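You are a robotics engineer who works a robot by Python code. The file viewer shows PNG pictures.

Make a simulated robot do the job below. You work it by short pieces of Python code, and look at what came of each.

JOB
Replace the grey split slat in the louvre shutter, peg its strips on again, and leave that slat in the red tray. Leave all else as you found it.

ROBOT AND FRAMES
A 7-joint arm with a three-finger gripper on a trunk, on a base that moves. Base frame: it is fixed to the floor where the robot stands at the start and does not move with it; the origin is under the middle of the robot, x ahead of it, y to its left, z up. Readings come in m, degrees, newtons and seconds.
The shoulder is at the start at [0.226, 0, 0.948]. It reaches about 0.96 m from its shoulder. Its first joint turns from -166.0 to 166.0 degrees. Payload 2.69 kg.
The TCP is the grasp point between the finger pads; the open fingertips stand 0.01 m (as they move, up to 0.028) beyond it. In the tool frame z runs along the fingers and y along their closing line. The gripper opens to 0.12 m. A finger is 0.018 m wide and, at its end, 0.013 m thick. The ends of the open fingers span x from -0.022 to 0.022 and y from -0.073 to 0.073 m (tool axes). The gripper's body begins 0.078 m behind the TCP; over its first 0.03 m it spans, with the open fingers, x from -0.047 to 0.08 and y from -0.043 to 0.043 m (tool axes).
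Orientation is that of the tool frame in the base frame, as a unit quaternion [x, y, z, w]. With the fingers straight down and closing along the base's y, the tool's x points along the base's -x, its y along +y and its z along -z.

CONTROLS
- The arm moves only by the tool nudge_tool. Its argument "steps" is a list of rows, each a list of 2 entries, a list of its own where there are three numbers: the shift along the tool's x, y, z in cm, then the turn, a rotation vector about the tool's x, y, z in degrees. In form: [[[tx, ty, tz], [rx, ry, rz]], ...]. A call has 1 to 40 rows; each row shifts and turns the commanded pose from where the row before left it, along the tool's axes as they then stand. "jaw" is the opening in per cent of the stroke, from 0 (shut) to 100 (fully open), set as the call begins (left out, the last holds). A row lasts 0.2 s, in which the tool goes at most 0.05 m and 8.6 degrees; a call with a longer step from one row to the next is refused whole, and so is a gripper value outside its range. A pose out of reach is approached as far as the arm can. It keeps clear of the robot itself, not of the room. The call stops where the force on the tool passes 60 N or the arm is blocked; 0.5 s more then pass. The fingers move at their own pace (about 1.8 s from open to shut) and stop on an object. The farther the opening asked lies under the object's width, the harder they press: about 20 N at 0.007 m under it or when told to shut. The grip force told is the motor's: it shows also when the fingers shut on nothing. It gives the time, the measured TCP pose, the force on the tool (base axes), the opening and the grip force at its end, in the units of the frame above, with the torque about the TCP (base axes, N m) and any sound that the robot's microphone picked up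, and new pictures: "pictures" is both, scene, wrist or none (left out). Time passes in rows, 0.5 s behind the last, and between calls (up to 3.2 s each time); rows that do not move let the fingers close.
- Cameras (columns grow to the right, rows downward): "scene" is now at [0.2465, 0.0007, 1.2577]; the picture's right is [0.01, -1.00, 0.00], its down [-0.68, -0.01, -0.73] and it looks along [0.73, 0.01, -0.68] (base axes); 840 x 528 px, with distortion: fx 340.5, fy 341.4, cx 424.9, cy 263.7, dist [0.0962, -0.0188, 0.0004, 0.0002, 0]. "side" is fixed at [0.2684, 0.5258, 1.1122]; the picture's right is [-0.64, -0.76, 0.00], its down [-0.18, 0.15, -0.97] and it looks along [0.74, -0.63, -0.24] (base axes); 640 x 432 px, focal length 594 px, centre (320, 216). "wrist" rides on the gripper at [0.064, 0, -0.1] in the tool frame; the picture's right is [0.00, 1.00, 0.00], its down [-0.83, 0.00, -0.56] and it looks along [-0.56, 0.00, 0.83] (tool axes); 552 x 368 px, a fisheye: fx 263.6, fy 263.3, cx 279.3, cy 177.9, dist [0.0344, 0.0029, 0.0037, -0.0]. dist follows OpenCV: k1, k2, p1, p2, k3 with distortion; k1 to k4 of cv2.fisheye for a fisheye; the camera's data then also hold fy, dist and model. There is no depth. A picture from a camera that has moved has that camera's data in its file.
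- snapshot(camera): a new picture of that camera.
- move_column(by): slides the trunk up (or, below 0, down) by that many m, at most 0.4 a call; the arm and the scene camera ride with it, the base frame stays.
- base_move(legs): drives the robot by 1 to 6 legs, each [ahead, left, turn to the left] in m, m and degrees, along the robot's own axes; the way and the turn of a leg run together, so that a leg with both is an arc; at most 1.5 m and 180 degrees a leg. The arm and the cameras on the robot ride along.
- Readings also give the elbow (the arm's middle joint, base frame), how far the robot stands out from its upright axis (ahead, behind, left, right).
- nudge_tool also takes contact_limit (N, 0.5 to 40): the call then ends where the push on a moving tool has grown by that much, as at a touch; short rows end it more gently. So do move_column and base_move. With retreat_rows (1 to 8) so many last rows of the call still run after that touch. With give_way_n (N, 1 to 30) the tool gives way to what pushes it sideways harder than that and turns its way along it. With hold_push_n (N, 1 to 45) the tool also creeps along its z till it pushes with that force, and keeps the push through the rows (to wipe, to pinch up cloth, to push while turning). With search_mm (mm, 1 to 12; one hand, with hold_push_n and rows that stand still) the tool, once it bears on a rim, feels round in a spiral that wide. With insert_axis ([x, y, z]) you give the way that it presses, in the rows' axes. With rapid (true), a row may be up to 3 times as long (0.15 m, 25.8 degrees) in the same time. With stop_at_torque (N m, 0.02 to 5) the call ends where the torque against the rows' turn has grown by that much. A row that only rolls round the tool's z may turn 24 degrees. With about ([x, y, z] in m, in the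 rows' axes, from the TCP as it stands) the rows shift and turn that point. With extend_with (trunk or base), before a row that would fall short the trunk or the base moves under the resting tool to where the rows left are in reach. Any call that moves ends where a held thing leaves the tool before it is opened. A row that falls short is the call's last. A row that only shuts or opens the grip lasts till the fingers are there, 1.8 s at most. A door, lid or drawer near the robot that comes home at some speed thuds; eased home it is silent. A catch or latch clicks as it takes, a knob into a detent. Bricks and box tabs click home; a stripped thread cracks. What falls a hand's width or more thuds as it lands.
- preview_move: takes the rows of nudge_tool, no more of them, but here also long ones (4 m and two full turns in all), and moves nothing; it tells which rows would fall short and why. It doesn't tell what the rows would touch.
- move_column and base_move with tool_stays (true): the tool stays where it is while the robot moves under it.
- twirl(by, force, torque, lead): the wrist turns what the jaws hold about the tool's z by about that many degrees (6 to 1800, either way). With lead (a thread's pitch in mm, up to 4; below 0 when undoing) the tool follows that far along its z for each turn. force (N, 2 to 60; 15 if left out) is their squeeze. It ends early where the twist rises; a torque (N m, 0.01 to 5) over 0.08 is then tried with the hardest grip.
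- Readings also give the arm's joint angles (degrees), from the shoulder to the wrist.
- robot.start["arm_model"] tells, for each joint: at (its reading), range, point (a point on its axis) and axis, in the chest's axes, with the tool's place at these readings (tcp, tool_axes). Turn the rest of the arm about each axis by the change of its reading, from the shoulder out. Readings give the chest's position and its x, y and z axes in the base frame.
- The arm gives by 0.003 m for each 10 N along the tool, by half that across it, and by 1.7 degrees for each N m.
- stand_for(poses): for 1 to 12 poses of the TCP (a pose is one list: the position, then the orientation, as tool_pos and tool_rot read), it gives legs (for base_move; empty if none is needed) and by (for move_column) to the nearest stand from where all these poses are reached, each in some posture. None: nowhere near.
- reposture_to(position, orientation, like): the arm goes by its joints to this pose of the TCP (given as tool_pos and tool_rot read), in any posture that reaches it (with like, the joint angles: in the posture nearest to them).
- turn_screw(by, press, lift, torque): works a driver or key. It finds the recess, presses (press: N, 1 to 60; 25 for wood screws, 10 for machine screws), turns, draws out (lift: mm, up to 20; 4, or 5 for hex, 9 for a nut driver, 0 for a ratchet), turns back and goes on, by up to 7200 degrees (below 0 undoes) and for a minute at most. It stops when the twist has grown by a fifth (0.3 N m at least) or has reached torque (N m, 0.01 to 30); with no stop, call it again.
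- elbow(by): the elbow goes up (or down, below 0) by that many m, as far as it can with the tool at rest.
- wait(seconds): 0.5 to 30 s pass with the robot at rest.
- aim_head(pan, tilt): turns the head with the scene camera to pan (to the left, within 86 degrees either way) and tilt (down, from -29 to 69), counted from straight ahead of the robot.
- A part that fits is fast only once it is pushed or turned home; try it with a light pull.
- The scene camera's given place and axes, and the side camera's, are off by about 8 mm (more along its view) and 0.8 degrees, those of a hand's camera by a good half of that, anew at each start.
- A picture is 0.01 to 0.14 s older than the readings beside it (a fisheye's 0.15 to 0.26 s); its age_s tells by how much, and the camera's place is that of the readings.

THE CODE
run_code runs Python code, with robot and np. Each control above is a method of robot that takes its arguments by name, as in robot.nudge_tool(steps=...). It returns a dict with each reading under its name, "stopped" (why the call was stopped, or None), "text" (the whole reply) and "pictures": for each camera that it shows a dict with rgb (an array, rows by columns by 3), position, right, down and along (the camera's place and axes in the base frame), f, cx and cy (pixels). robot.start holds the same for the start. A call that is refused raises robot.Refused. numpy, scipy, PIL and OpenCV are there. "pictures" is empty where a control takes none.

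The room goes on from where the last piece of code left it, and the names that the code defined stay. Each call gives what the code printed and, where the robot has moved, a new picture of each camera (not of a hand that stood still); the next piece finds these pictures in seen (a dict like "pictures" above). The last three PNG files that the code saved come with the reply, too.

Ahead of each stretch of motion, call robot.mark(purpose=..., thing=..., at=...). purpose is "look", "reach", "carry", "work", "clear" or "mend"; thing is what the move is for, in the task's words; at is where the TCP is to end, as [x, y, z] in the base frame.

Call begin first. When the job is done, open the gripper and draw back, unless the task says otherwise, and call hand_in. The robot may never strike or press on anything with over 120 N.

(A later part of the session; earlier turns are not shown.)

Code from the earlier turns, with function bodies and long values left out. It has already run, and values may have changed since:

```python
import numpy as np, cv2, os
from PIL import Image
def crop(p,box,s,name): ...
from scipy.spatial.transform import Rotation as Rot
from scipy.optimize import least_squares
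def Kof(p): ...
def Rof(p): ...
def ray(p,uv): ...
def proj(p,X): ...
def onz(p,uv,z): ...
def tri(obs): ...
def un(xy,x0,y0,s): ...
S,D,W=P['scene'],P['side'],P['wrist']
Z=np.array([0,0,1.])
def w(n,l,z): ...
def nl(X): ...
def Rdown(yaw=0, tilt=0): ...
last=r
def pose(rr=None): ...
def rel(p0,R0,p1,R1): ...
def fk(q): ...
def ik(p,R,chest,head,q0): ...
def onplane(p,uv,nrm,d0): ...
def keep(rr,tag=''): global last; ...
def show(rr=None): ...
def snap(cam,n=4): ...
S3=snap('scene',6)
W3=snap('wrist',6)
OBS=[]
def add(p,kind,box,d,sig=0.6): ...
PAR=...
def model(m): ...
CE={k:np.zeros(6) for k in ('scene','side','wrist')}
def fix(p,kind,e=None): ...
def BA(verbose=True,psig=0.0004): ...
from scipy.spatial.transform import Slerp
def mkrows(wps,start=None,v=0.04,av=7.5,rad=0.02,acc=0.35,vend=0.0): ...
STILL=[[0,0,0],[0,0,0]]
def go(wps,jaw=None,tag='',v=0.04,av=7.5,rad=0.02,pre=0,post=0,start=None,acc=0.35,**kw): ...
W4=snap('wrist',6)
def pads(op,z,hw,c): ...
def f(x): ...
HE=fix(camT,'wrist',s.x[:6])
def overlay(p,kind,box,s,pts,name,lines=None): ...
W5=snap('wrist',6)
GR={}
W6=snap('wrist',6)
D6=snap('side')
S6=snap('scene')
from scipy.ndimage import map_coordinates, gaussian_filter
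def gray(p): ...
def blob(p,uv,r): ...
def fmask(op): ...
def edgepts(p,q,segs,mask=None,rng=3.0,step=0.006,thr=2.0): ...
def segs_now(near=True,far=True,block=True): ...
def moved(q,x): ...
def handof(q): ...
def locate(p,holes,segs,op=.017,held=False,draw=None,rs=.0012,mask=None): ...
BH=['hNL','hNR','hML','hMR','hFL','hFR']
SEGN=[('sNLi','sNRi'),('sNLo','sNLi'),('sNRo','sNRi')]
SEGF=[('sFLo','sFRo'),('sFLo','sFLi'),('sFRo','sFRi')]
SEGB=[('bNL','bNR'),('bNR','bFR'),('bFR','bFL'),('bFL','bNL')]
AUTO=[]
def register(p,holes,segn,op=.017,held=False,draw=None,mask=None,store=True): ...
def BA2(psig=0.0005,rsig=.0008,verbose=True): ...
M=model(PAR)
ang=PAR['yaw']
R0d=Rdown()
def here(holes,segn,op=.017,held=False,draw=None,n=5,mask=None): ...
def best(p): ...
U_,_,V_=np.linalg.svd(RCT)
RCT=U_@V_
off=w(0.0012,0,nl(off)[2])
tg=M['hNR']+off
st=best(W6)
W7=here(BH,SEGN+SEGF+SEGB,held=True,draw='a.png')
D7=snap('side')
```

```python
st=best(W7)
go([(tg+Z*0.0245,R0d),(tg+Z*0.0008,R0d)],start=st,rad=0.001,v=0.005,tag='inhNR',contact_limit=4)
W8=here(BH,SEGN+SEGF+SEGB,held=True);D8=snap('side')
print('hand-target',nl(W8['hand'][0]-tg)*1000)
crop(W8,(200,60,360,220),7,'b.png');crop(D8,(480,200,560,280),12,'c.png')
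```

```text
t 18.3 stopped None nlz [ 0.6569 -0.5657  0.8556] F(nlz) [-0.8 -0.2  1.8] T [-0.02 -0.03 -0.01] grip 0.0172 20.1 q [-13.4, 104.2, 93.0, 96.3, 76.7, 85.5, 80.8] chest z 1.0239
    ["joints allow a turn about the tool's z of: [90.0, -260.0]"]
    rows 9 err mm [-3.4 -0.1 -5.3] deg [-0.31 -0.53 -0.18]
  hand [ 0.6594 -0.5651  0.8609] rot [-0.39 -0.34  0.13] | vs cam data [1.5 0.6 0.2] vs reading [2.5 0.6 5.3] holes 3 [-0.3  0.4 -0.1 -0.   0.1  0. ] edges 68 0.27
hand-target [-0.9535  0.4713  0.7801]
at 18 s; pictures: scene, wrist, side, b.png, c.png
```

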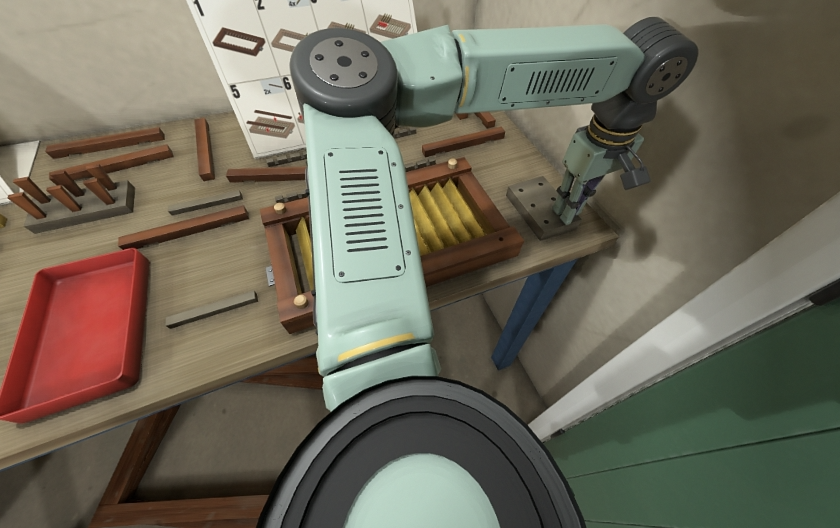

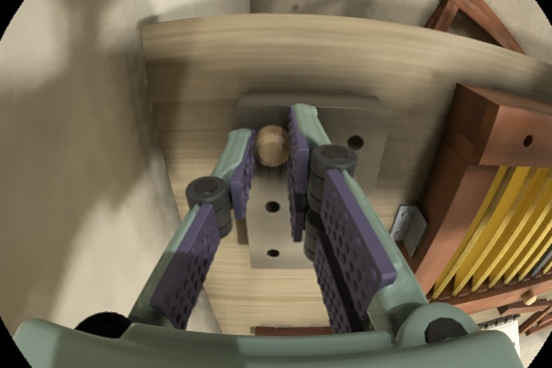

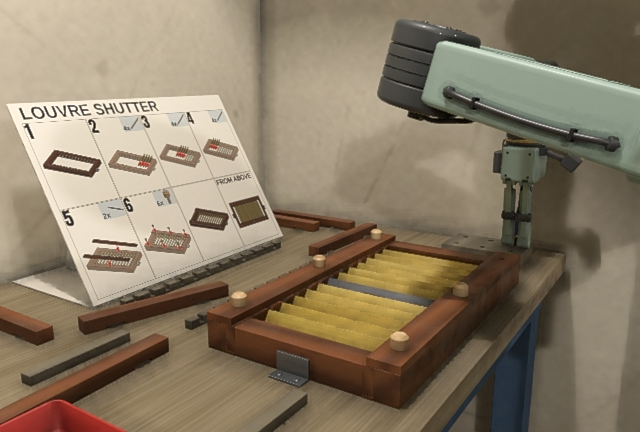

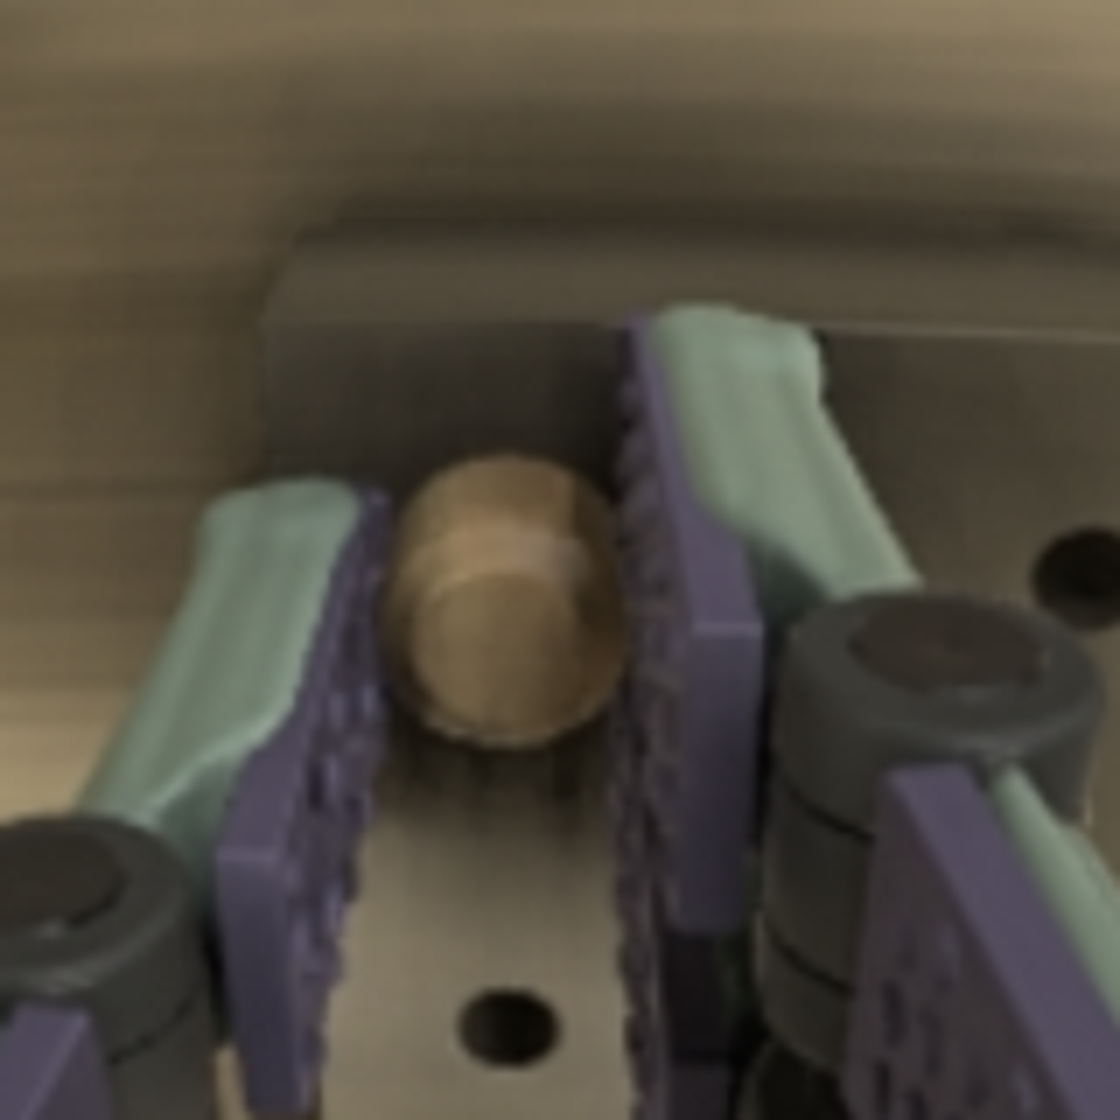

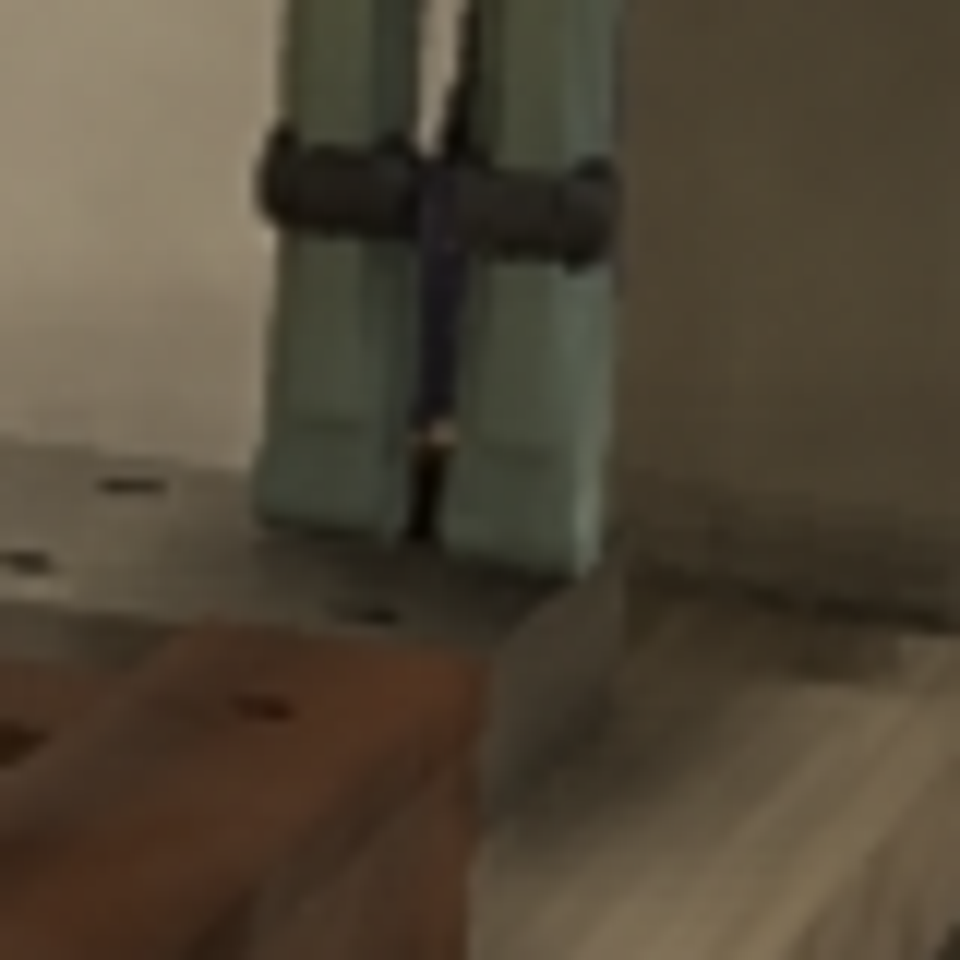

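```python
def mkrows(wps,start=None,v=0.04,av=7.5,rad=0.02,acc=0.35,vend=0.0):
    p0,R0=start or pose()
    Ps=[p0]+[np.array(a,float) for a,_ in wps];Rs=[R0]+[b for _,b in wps]
    sl=Slerp(np.arange(len(Ps)),Rot.from_matrix(np.array(Rs)))
    ln=[np.linalg.norm(Ps[i+1]-Ps[i])+1e-9 for i in range(len(Ps)-1)]
    lin=lambda u:(lambda i:Ps[i]+(Ps[i+1]-Ps[i])*(u-i))(min(int(u),len(Ps)-2))
    U=np.linspace(0,len(Ps)-1,200*(len(Ps)-1)+1);X=np.array([lin(u) for u in U])
    for i in range(1,len(Ps)-1):
        r_=min(rad[i-1] if hasattr(rad,'__len__') else rad,ln[i-1]*.5,ln[i]*.5)
        if r_<=0: continue
        ua,ub=i-r_/ln[i-1],i+r_/ln[i];A,B=lin(ua),lin(ub)
        for j in np.where((U>ua)&(U<ub))[0]:
            t=.5*(U[j]-ua)/(i-ua) if U[j]<=i else .5+.5*(U[j]-i)/(ub-i)
            X[j]=(1-t)**2*A+2*t*(1-t)*Ps[i]+t*t*B
    RR=sl(U);vv=np.array(v if hasattr(v,'__len__') else [v]*len(ln),float);vm=vv.max()
    dl=np.linalg.norm(np.diff(X,axis=0),axis=1);da=np.degrees((RR[:-1].inv()*RR[1:]).magnitude())
    ds=np.maximum(dl/vm,da/av)+1e-12
    cap=np.minimum(1,np.repeat(vv,200)/np.maximum(dl/ds,1e-9));cap=np.r_[0.01,np.minimum(cap[1:],cap[:-1]),max(vend,.01)]
    for j in range(1,len(cap)): cap[j]=min(cap[j],np.sqrt(cap[j-1]**2+2*acc*ds[j-1]))
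    for j in range(len(cap)-2,-1,-1): cap[j]=min(cap[j],np.sqrt(cap[j+1]**2+2*acc*ds[j]))
    tt=np.r_[0,np.cumsum(ds/((cap[1:]+cap[:-1])/2))];n=max(1,int(np.ceil(tt[-1])))
    uq=np.clip(np.interp(np.linspace(0,tt[-1],n+1)[1:],tt,U),0,U[-1]);rows=[];pa,Ra=p0,R0
    for u in uq:
        pb=np.array([np.interp(u,U,X[:,k]) for k in range(3)]);Rb=sl(u).as_matrix();rows.append(rel(pa,Ra,pb,Rb));pa,Ra=pb,Rb
    return rows
def go(wps,jaw=None,tag='',v=0.04,av=7.5,rad=0.02,pre=0,post=0,start=None,acc=0.35,**kw):
    rows=[STILL]*pre+mkrows(wps,start,v,av,rad,acc)+[STILL]*post
    if jaw is not None: kw['jaw']=float(jaw)
    rr=keep(robot.nudge_tool(steps=rows,**kw),tag);rr['target']=wps[-1];rr['rows']=rows;show(rr)
    print('    rows',len(rows),'rot err',nl(np.degrees(Rot.from_matrix(pose()[1]@wps[-1][1].T).as_rotvec())).round(2))
    return rr
def show(rr=None):
    rr=rr or last; p,R=pose(rr)
    print('t',rr['t'],'stopped',rr['stopped'],'nlz',nl(p),'F(nlz)',nl(rr['force']).round(1),'T',nl(rr['torque']).round(2),'grip',rr['grip_width'],rr['grasp_force'],'q',rr['joint angles'],'chest z',rr['chest position'][2])
    extra=[l for l in rr['text'].split('\n') if not l.startswith(('t:','tool_','force:','torque:','grip_w','grasp_f','joint a','elbow','trunk t','robot x','stands','chest','head p','joints allow'))]
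    if extra: print('   ',extra)
OFF=w(0.0005,0,0.0309);RB=Z*0.005
def xy(p,z): return np.r_[p[:2],z]
def to_peg(seat,cur,thing,zs=0.905):
    st=best(cur);tg=seat+OFF
    robot.mark(purpose='clear',thing='peg',at=list(st[0]-RB))
    keep(robot.nudge_tool(steps=[STILL],jaw=27),'open')
    robot.mark(purpose='reach',thing=thing,at=list(tg-RB))
    zs=max(zs,tg[2]+0.035,st[0][2]+0.035)
    go([(xy(st[0],zs),st[1]),(xy(tg,zs),R0d),(tg+Z*0.012,R0d)],start=st,rad=[0.02,0.014],v=[.03,.045,.015],tag='to '+thing)
    return tg
ALL=SEGN+SEGF+SEGB
tg=to_peg(M['kFR'],W8,'far right peg')
C=here(['hNL','hML','hMR','hFL','hFR','kNR'],ALL,op=.033,draw='a.png');print('hand-target',nl(C['hand'][0]-tg)*1000)
```

```text
t 21.7 stopped None nlz [ 0.8462 -0.4124  0.885 ] F(nlz) [ 0.1  0.4 -1. ] T [ 0.03  0.01 -0.01] grip 0.0322 0.1 q [-31.8, 103.4, 90.8, 82.8, 76.6, 91.0, 111.9] chest z 1.0244
    rows 11 rot err [ 0.11 -0.02 -0.06]
  hand [ 0.8474 -0.4118  0.8921] rot [-0.15  0.31  0.1 ] | vs cam data [0.8 1.3 2.3] vs reading [1.2 0.6 7.1] holes 0 [] edges 48 0.13
hand-target [ 1.0128  1.4068 13.8412]
at 22 s; pictures: scene, wrist, side, a.png
```

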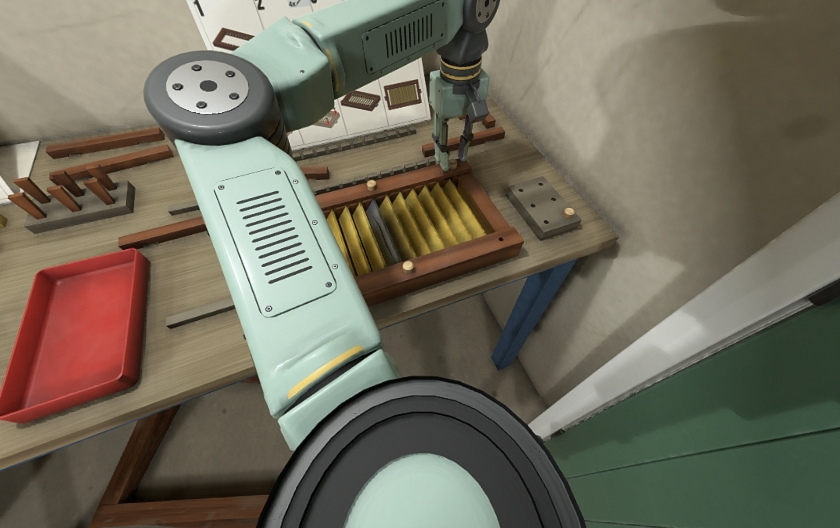

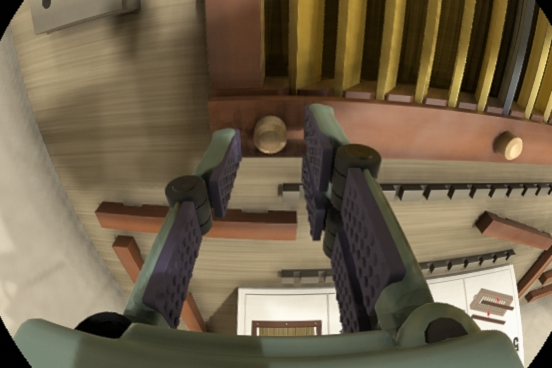

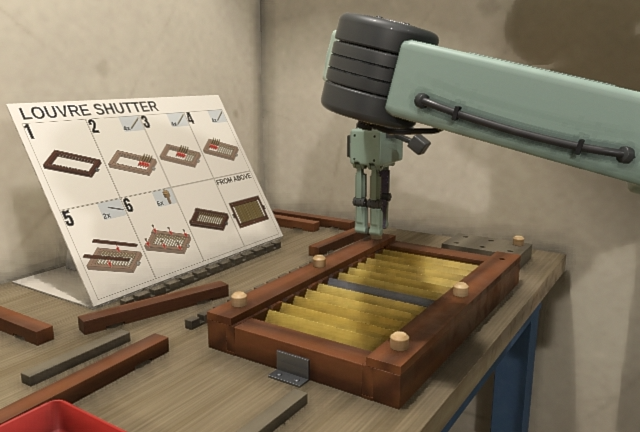

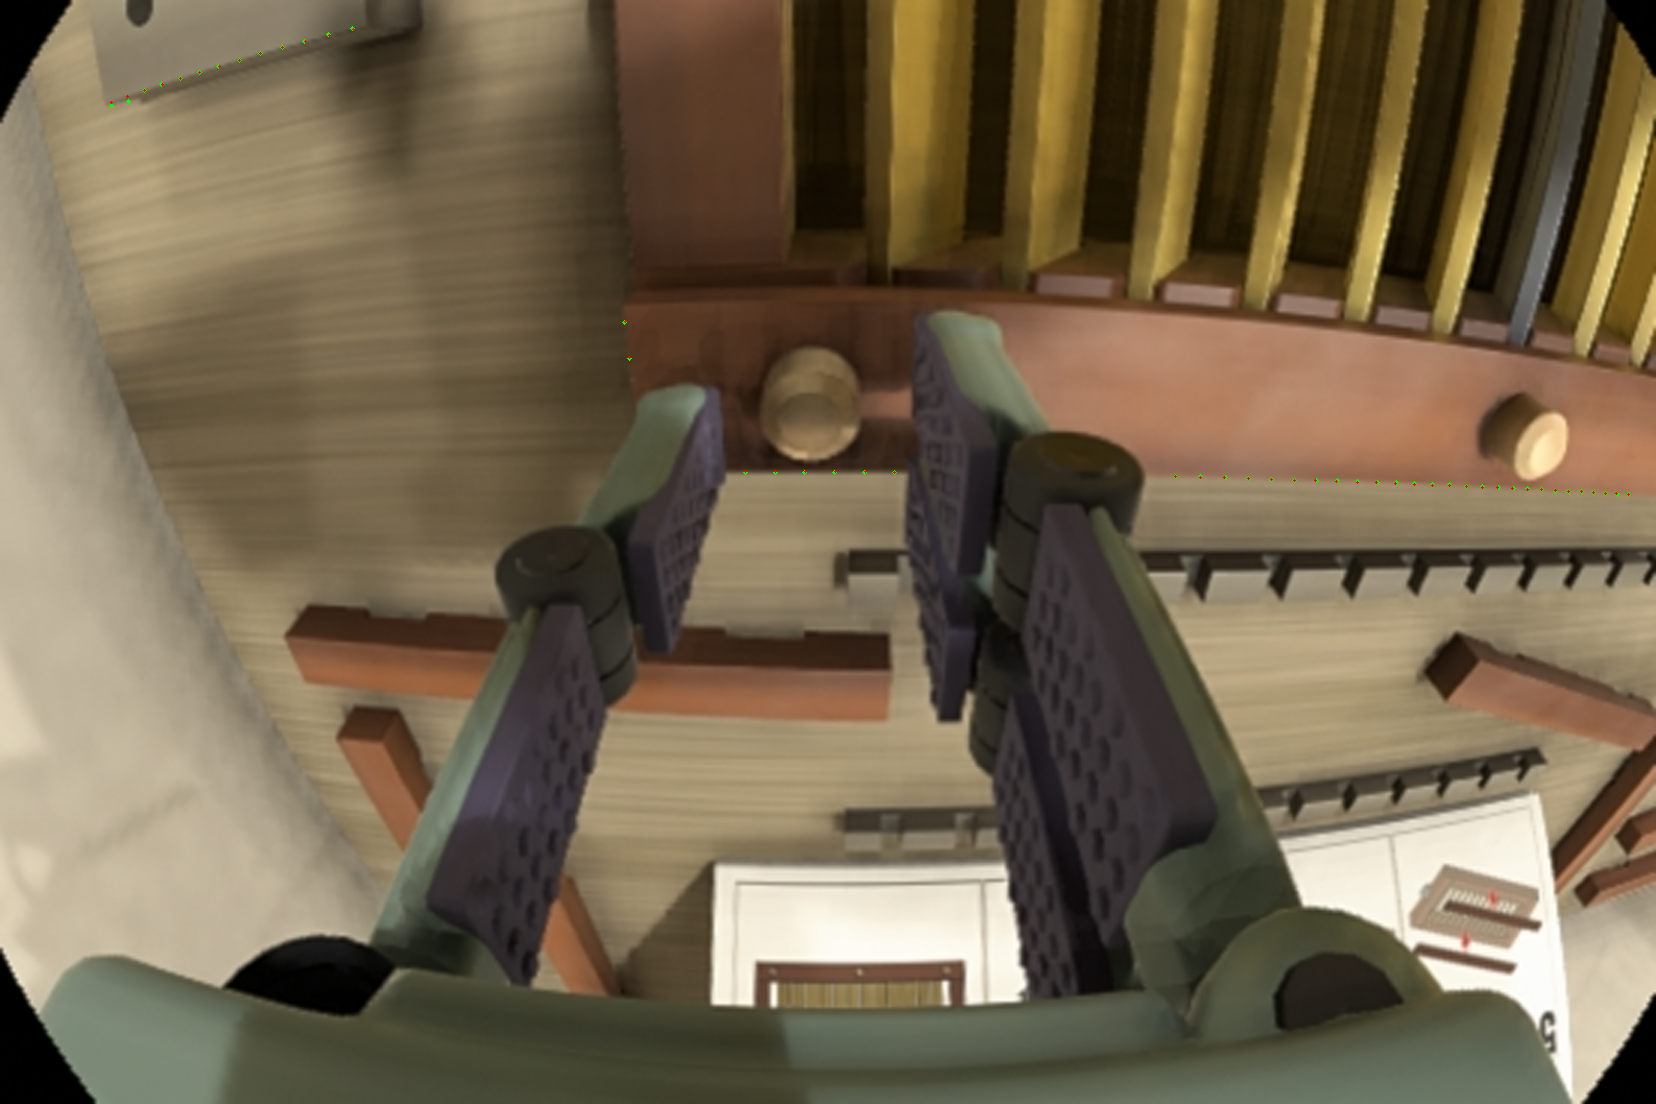

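```python
PG=dict(R=.009,h1=.0095,r2=.0062,h2=.012)
def peg_outline(q,seat,G=PG,axis=Z):
    t=np.radians(np.arange(0,360,5));c=np.c_[np.cos(t),np.sin(t),0*t]
    X=np.r_[seat+c*G['R'],seat+c*G['R']+Z*G['h1'],seat+c*G['r2']+Z*G['h2']]
    u=proj(q,X);h=cv2.convexHull(u.astype(np.float32),returnPoints=False).ravel();return X[h],u[h]
def peg_edges(p,q,seat,mask,rng=3):
    X,u=peg_outline(q,seat);img=p['avg'];ts=np.arange(-rng-1,rng+1.01,.25);out=[];cen=u.mean(0)
    step=max(1,int(round(len(X)/min(36,np.ptp(u[:,0])*1.2))))
    for i in range(0,len(X),step):
        tv=u[(i+1)%len(u)]-u[i-1];tv/=np.linalg.norm(tv);nv=np.array([-tv[1],tv[0]]);nv*=np.sign(nv@(u[i]-cen))
        if not(6<u[i,0]<img.shape[1]-7 and 6<u[i,1]<img.shape[0]-7) or (mask is not None and mask[int(u[i,1]),int(u[i,0])]): continue
        c=u[i]+ts[:,None]*nv;pr=np.stack([map_coordinates(img[...,k],[c[:,1],c[:,0]],order=1) for k in range(3)],1)
        g=np.linalg.norm(pr[8:]-pr[:-8],axis=1)/2;tt=ts[4:-4];j=np.argmax(g)
        if g[j]<4 or j==0 or j==len(g)-1: continue
        wv=np.clip(g-g[j]*.6,0,None)*(np.abs(tt-tt[j])<1.3);out.append((X[i],u[i]+(wv*tt).sum()/wv.sum()*nv,nv,-1,g[j]))
    return out
def locate(p,holes,segs,op=.017,held=False,draw=None,rs=.0012,mask=None,pegs=()):
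    q0=fix(p,'wrist');x=np.zeros(6);mask=fmask(op) if mask is None else mask
    if held: mask=mask.copy();cv2.circle(mask,(272,143),26,1,-1)
    for it in range(3):
        q=moved(q0,x);H=[]
        for X in holes:
            u=proj(q,X);r=.0045/np.linalg.norm(X-q['position'])*264
            if not(8<u[0]<544 and 8<u[1]<360) or mask[int(u[1]),int(u[0])]: continue
            v,ql=blob(p,u,r)
            if v is not None and ql>4 and np.linalg.norm(v-u)<5: H.append((X,v))
        rng=(4,2.5,2)[it];E0=edgepts(p,q,segs,mask,rng=rng);EP=[e for s_ in pegs for e in peg_edges(p,q,s_,mask,rng)];E=E0+EP
        def f(x):
            q=moved(q0,x);r=[x[:3]/[.0015,.0015,.0007],x[3:]/rs]
            if H: r.append((proj(q,[h[0] for h in H]).reshape(-1,2)-[h[1] for h in H]).ravel()/.25)
            if E: r.append(((proj(q,[e[0] for e in E]).reshape(-1,2)-[e[1] for e in E])*[e[2] for e in E]).sum(1)/1.0)
            return np.concatenate(r)
        s=least_squares(f,x,x_scale=.001,loss='soft_l1');x=s.x
    q=moved(q0,x);p['q']=q;p['H']=H;p['E']=E0;pw,Rw=handof(q);p['hand']=(pw,Rw)
    print('  hand',nl(pw),'rot',nl(np.degrees(Rot.from_matrix(Rw@R0d.T).as_rotvec())).round(2),'| vs cam data',(nl(x[:3])*1000).round(1),'vs reading',(nl(pw-p['tool'][0])*1000).round(1),'holes',len(H),(s.fun[6:6+2*len(H)]*.25).round(1),'edges',len(E0),np.round(np.median(np.abs(s.fun[6+2*len(H):])),2) if E else '','pegedges',len(EP),np.round(np.median(s.fun[-len(EP):]),2) if EP else '')
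    if draw:
        im=cv2.resize(p['rgb'],None,fx=3,fy=3,interpolation=cv2.INTER_CUBIC)
        for X,v,*_ in H+E:
            cv2.circle(im,tuple(np.round((v+.5)*3-.5).astype(int).tolist()),2,(0,255,0),-1);cv2.circle(im,tuple(np.round((proj(q,X)+.5)*3-.5).astype(int).tolist()),1,(255,0,0),-1)
        Image.fromarray(im).save(draw)
    return pw,Rw
PEGS={'kNL','kNM','kFL','kFM','kFR','hNR'};ALLH=BH+['kNL','kNM','kNR','kFL','kFM','kFR']
def register(p,holes,segn,op=.017,held=False,draw=None,mask=None,store=True,pegs=None):
    M=model(PAR);pegs=PEGS if pegs is None else pegs;holes=[k for k in holes if k not in pegs]
    out=locate(p,[M[k] for k in holes],[(M[a],M[b]) for a,b in segn],op,held,draw,mask=mask,pegs=[M[k] for k in pegs])
    H=[(min(holes,key=lambda k:np.linalg.norm(M[k]-X)),v) for X,v in p['H']]
    E=[(segn[si],np.linalg.norm(X-M[segn[si][0]])/np.linalg.norm(M[segn[si][1]]-M[segn[si][0]]),v,nv) for X,v,nv,si,g in p['E']]
    if store:
        AUTO[:]=[a for a in AUTO if a[0] is not p];AUTO.append((p,H,E))
    return out
register(W4,BH,ALL,op=.033,pegs={'kNL','kNM','kFL','kFM','kFR','kNR'},store=False)
register(C,ALLH,ALL,op=.033,draw='a.png');print('hand-target',nl(C['hand'][0]-tg)*1000)
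```

```text
hand [ 0.6434 -0.415   0.9073] rot [-0.26  0.06  0.21] | vs cam data [-0.3 -0.3 -1.4] vs reading [ 1.3 -0.2  4.3] holes 5 [ 0.   0.2 -0.1  0.1 -0.   0.2 -0.  -0.   0.   0.1] edges 124 0.41 pegedges 86 -0.44
  hand [ 0.8473 -0.4119  0.8912] rot [-0.1   0.28  0.05] | vs cam data [0.6 1.2 1.4] vs reading [1.1 0.5 6.2] holes 0 [] edges 48 0.44 pegedges 68 -0.26
hand-target [ 0.949   1.2976 12.9554]
at 22 s; pictures: a.png
```

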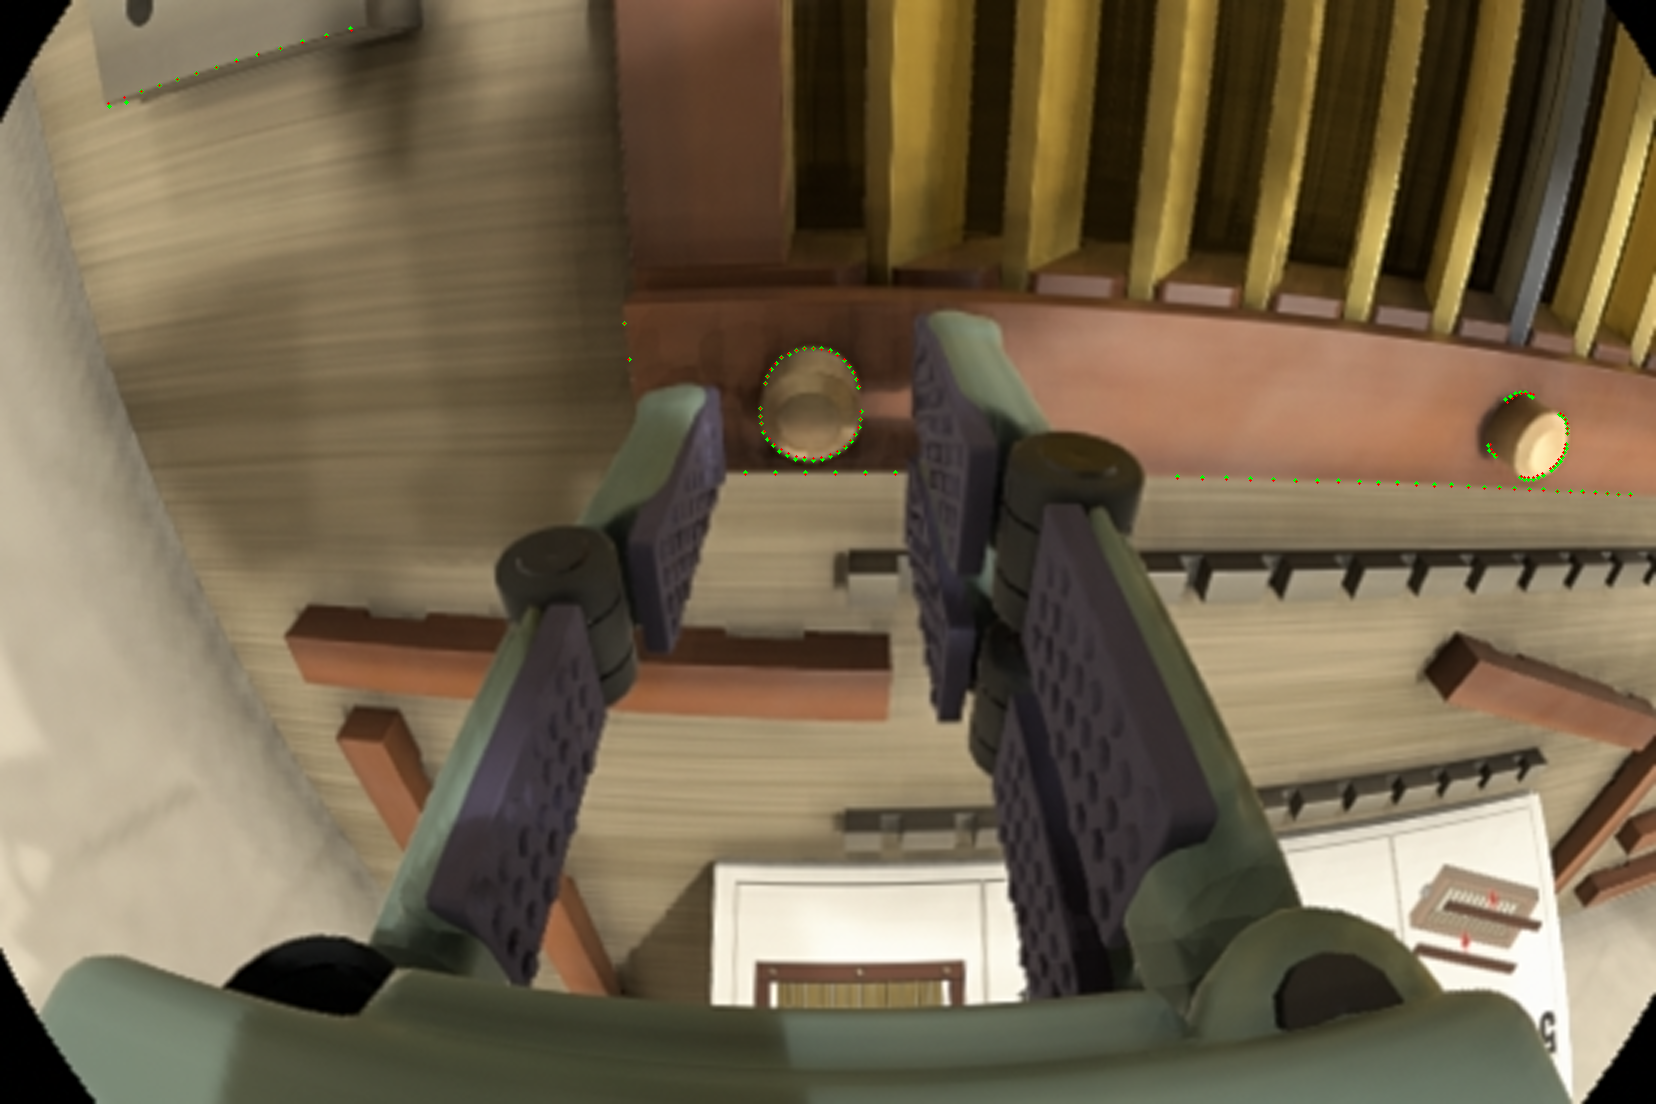

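```python
CR=R0d.copy()
def best(p): return p['hand'][0],CR
def held_peg(p):
    # head of the held peg in the hand's frame, from its outline (height as at the grasp)
    pt=dict(p);pt.update(position=HE['position']*[-1,1,-1],right=HE['right']*[-1,1,-1],down=HE['down']*[-1,1,-1],along=HE['along']*[-1,1,-1])
    x=np.array([-.001,0.])
    for it in range(3):
        seat=np.r_[x,-0.0309];E=[e for e in peg_edges(p,pt,seat,None,rng=(4,2.5,2)[it])]
        s=least_squares(lambda d:((proj(pt,[e[0]+np.r_[d,0] for e in E])-[e[1] for e in E])*[e[2] for e in E]).sum(1),[0,0],x_scale=.001,loss='soft_l1',f_scale=.5);x=x+s.x
    return x
print(held_peg(W5)*1000,held_peg(W6)*1000,held_peg(W7)*1000,held_peg(W8)*1000)
def grab(k,cur):
    tg=M[k]+OFF;st=best(cur)
    go([(tg+Z*.007,CR),(tg,CR)],start=st,rad=.003,v=.008,tag='down '+k,contact_limit=5)
    keep(robot.nudge_tool(steps=[STILL],jaw=0),'grip');show()
    PEGS.discard(k)
    p=here([h for h in ALLH if h!=k],ALL,held=True);p['peg']=held_peg(p)
    print('  hand-seat',nl(p['hand'][0]-M[k])*1000,'peg in hand',p['peg']*1000)
    return p
def carry(k,to,cur,thing,zs=0.918,hov=0.0265):
    st=best(cur);tg=M[to]-w(cur['peg'][0],cur['peg'][1],0)+Z*0.0309
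    robot.mark(purpose='carry',thing=thing,at=list(tg-RB))
    go([(st[0]+Z*.008,CR),(xy(st[0],max(zs,st[0][2]+.045)),CR),(xy(tg,max(zs,tg[2]+.046)),CR),(tg+Z*hov,CR)],start=st,rad=[0,.02,.018],v=[.005,.025,.045,.015],tag='carry '+thing)
    p=here([h for h in ALLH if h!=to],ALL,held=True);p['peg']=held_peg(p)
    p['tg']=M[to]-w(p['peg'][0],p['peg'][1],0)+Z*0.0309
    print('  peg in hand',p['peg']*1000,'hand-target',nl(p['hand'][0]-p['tg'])*1000)
    return p
G=grab('kFR',C);GR['FR']=G
if abs(last['grip_width']-.0175)<.0015:
    C=carry('kFR','hFR',G,'far right peg');crop(C,(200,60,360,220),6,'b.png')
```

```text
[-0.7529  0.1082] [-0.8257  0.0727] [-0.6383  0.3138] [-0.8367  0.671 ]
t 23.0 stopped None nlz [ 0.8436 -0.4124  0.873 ] F(nlz) [-0.8  1.1  0.3] T [0.04 0.02 0.  ] grip 0.0322 0.0 q [-31.9, 102.5, 91.5, 83.7, 77.4, 90.0, 111.3] chest z 1.0244
    rows 5 rot err [ 0.1  -0.13 -0.06]
t 23.8 stopped None nlz [ 0.844  -0.4123  0.8729] F(nlz) [-0.1 -3.5 -0.3] T [-0.08 -0.01  0.03] grip 0.017 19.2 q [-32.0, 102.5, 91.5, 83.7, 77.4, 89.9, 111.3] chest z 1.0244
    ['mean force: [0.54, -0.42, 0.07]']
  hand [ 0.8457 -0.4128  0.8766] rot [-0.28  0.14  0.11] | vs cam data [ 0.3  0.5 -1.6] vs reading [ 1.7 -0.5  3.7] holes 0 [] edges 41 0.52 pegedges 31 -0.83
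  hand-seat [-0.1832  0.3443 29.3149] peg in hand [1.441  0.3247]
t 26.5 stopped None nlz [ 0.7466 -0.5649  0.8805] F(nlz) [0.3 1.  0.1] T [-0.03  0.01  0.  ] grip 0.017 19.8 q [-12.2, 103.6, 92.3, 79.7, 76.2, 90.3, 95.6] chest z 1.0244
    ['heard: pop']
    rows 11 rot err [ 0.1  -0.13 -0.06]
  hand [ 0.7493 -0.5657  0.8865] rot [-0.35  0.35  0.3 ] | vs cam data [ 1.3  0.4 -0.1] vs reading [ 2.7 -0.7  6. ] holes 4 [ 0.1 -0.2 -0.6  0.8 -0.1 -0.  -0.   0.6] edges 53 0.33 pegedges 0 
  peg in hand [1.6117 0.2308] hand-target [ 1.6586  0.1484 26.3886]
at 26 s; pictures: scene, wrist, side, b.png
```

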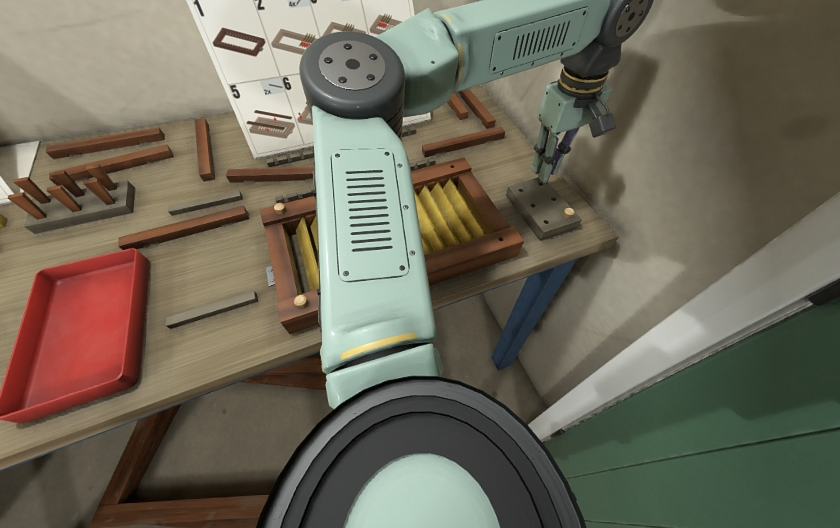

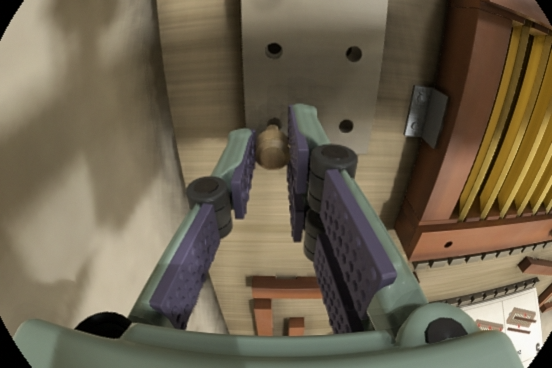

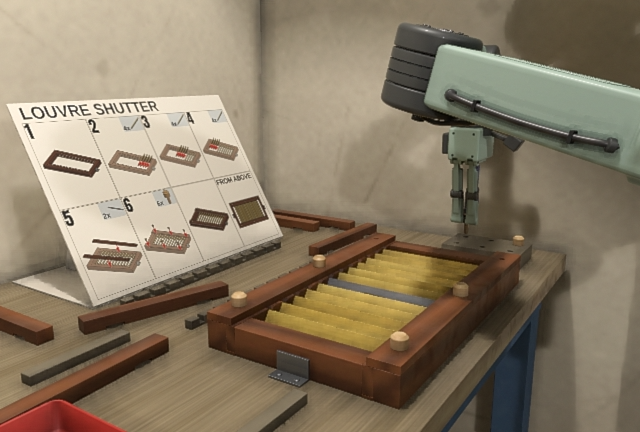

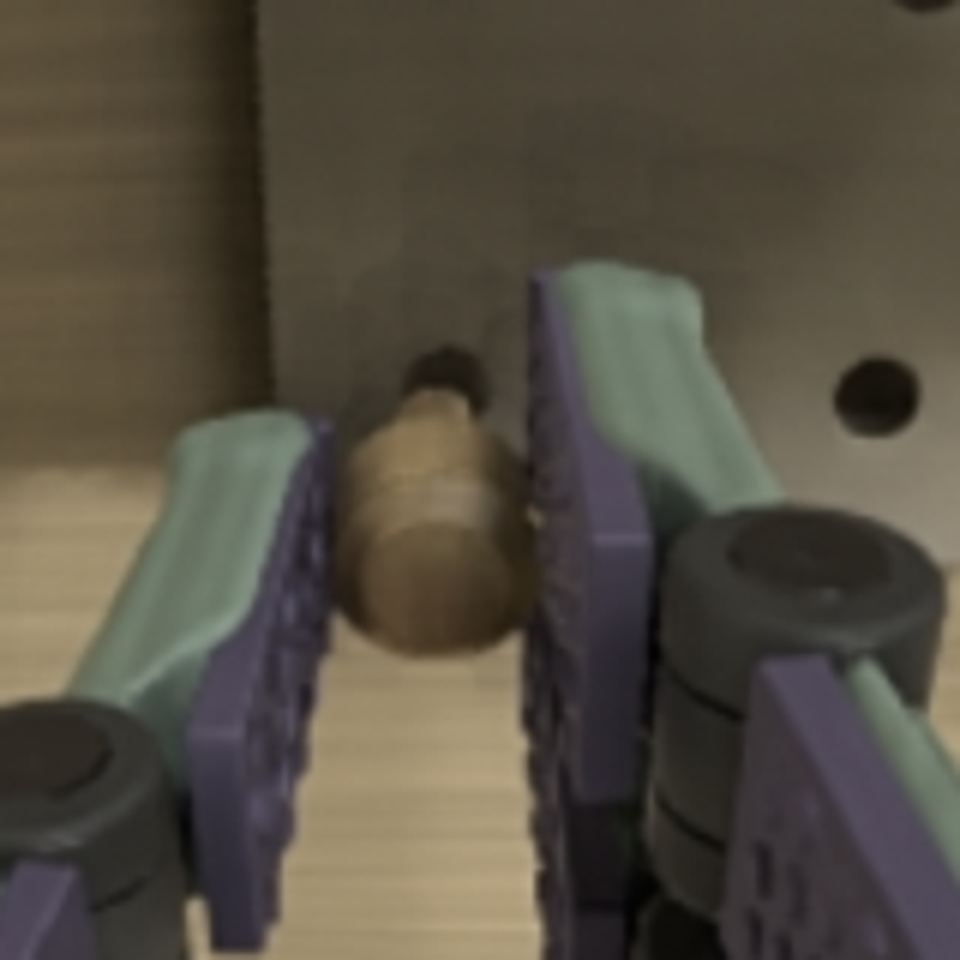

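```python
D9=snap('side',6);S9=snap('scene',6)
crop(D9,(445,205,495,255),18,'a.png');crop(S9,(525,160,565,200),20,'b.png');crop(C,(250,105,300,175),14,'c.png')
```

```text
at 26 s; pictures: a.png, b.png, c.png
```

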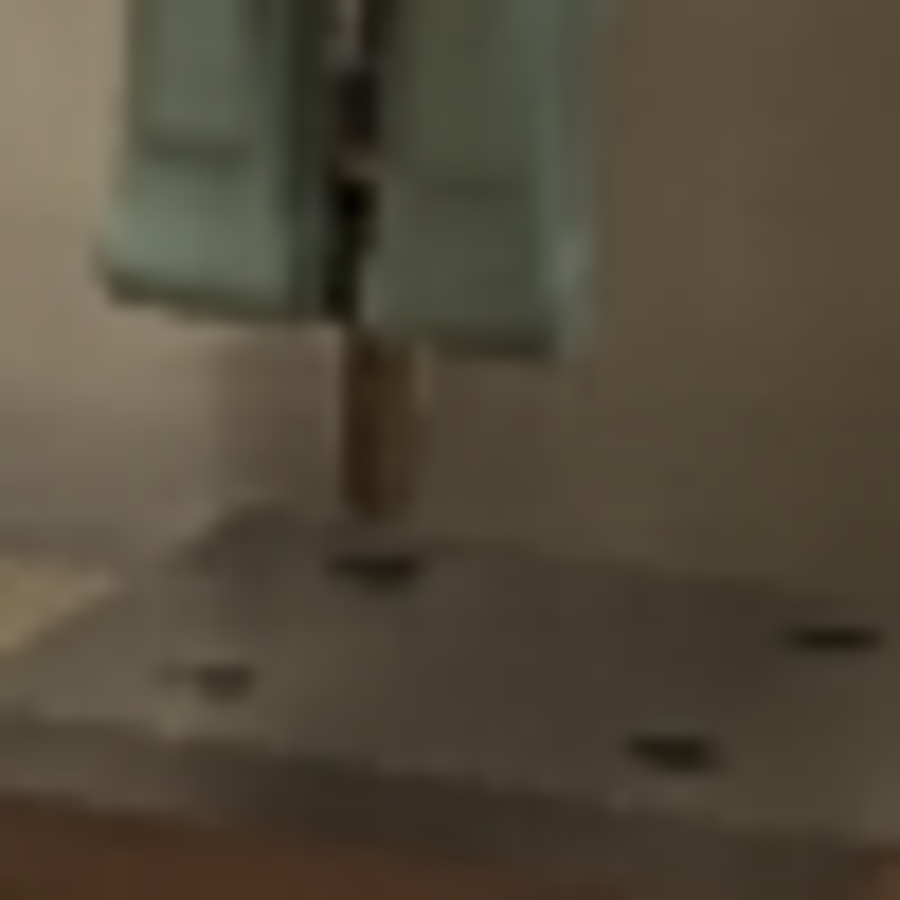

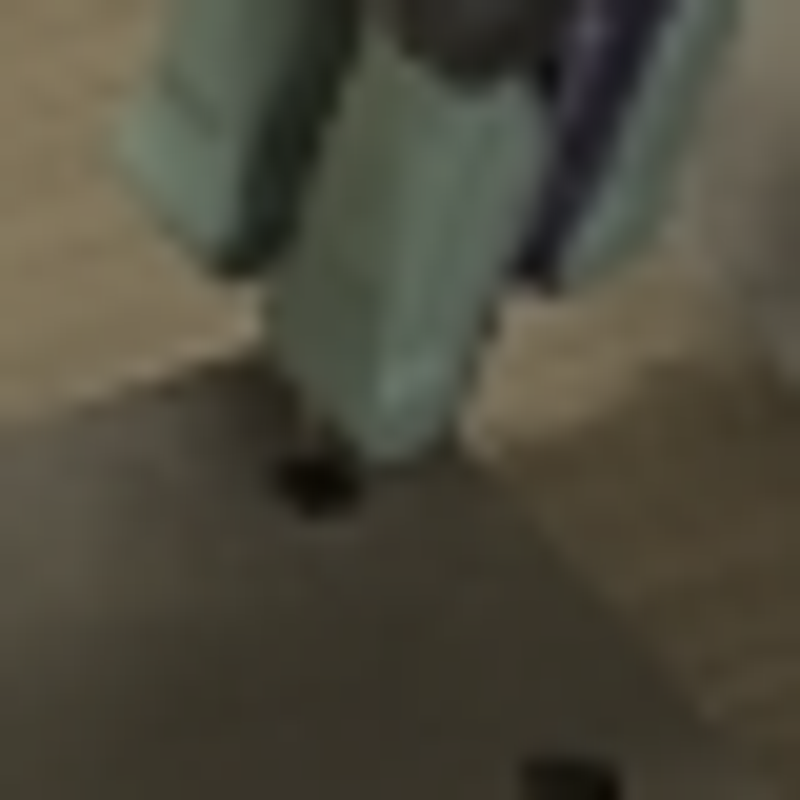

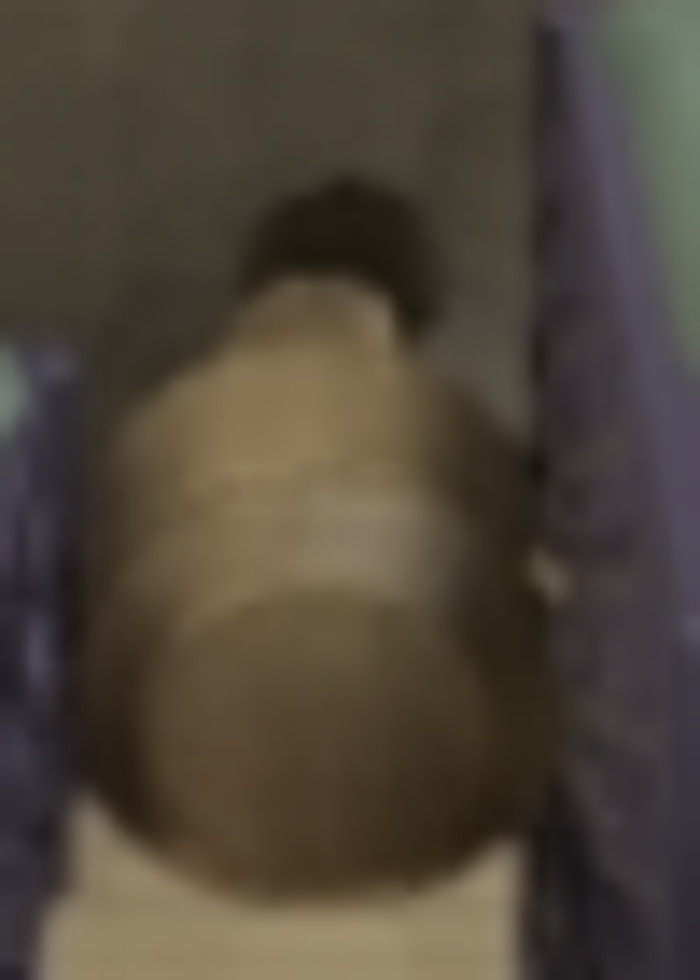

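```python
PT=dict(W4);PT.update(position=HE['position']*[-1,1,-1],right=HE['right']*[-1,1,-1],down=HE['down']*[-1,1,-1],along=HE['along']*[-1,1,-1])
def held_tip(p,h=0.0309):
    x=np.array(p['peg'],float);img=p['avg']
    t=np.radians(np.arange(180-62,180+63,8));c=np.c_[np.cos(t),np.sin(t),0*t]*.0037
    for rng in (4,2.5,2):
        X=np.r_[x,-h-.0185]+c;u=proj(PT,X);cen=proj(PT,np.r_[x,-h-.0185]);ts=np.arange(-rng-1,rng+1.01,.25);E=[]
        for Xi,ui in zip(X,u):
            nv=(ui-cen)/np.linalg.norm(ui-cen);cc=ui+ts[:,None]*nv;pr=map_coordinates(img[...,0]+img[...,1],[cc[:,1],cc[:,0]],order=1)
            g=(pr[:-8]-pr[8:]);tt=ts[4:-4];j=np.argmax(g)
            if g[j]<8: continue
            wv=np.clip(g-g[j]*.6,0,None)*(np.abs(tt-tt[j])<1.3);E.append((Xi,ui+(wv*tt).sum()/wv.sum()*nv,nv))
        if len(E)<6: return None
        s=least_squares(lambda d:((proj(PT,[e[0]+np.r_[d,0] for e in E])-[e[1] for e in E])*[e[2] for e in E]).sum(1),[0,0],x_scale=.001,loss='soft_l1',f_scale=.5);x=x+s.x
    return x
W7['peg']=held_peg(W7);print('tips',held_tip(W7)*1000,held_tip(C,.0293)*1000)
def insert(cur,d,depth,lim=4,k=None):
    st=best(cur);a=st[0]+d
    go([(a-Z*.003,CR),(a-Z*depth,CR)],start=st,rad=0.001,v=0.005,tag='insert',contact_limit=lim)
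    p=here([h for h in ALLH if h!=k],ALL,held=True);p['peg']=held_peg(p)
    print('  hand-seat',nl(p['hand'][0]-M[k])*1000,'peg in hand',p['peg']*1000)
    return p
I=insert(C,w(-.0002,.0009,0),C['hand'][0][2]-M['hFR'][2]-.0305,k='hFR')
if nl(I['hand'][0]-M['hFR'])[2]<0.034:
    PEGS.add('hFR')
    tg=to_peg(M['kNL'],I,'near left peg',zs=0.912)
    C=here(ALLH,ALL,op=.033,draw='a.png');print('hand-target',nl(C['hand'][0]-tg)*1000)
```

```text
tips [-0.7083  0.8695] [ 0.2155 -0.1121]
t 28.6 stopped None nlz [ 0.746  -0.565   0.8533] F(nlz) [-0.2  0.1  0.1] T [-0.04  0.02 -0.04] grip 0.017 19.8 q [-12.3, 101.7, 93.9, 80.7, 77.8, 88.2, 95.0] chest z 1.0244
    rows 9 rot err [ 0.1  -0.13 -0.06]
  hand [ 0.7488 -0.566   0.8614] rot [-0.11  0.24  0.23] | vs cam data [1.9 0.5 1.8] vs reading [ 2.8 -1.   8.1] holes 4 [ 0.1 -0.4 -0.4  0.5 -0.2  0.1 -0.  -0.1] edges 48 0.18 pegedges 0 
  hand-seat [-0.4707 -0.3596 32.1573] peg in hand [1.7343 0.4293]
t 33.3 stopped None nlz [ 0.6408 -0.0712  0.8831] F(nlz) [-0.4 -0.3  0. ] T [-0.03 -0.    0.03] grip 0.032 0.0 q [-99.3, 95.2, 74.1, 136.7, 74.8, 97.0, 123.9] chest z 1.024
    rows 17 rot err [ 0.1  -0.13 -0.06]
  hand [ 0.6419 -0.0736  0.8876] rot [-0.23  0.09  0.18] | vs cam data [-0.7  1.3  0. ] vs reading [ 1.1 -2.4  4.5] holes 1 [-0.4 -0. ] edges 82 0.38 pegedges 77 -0.03
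hand-target [-0.6146 -0.3492  9.3766]
at 33 s; pictures: scene, wrist, side, a.png
```

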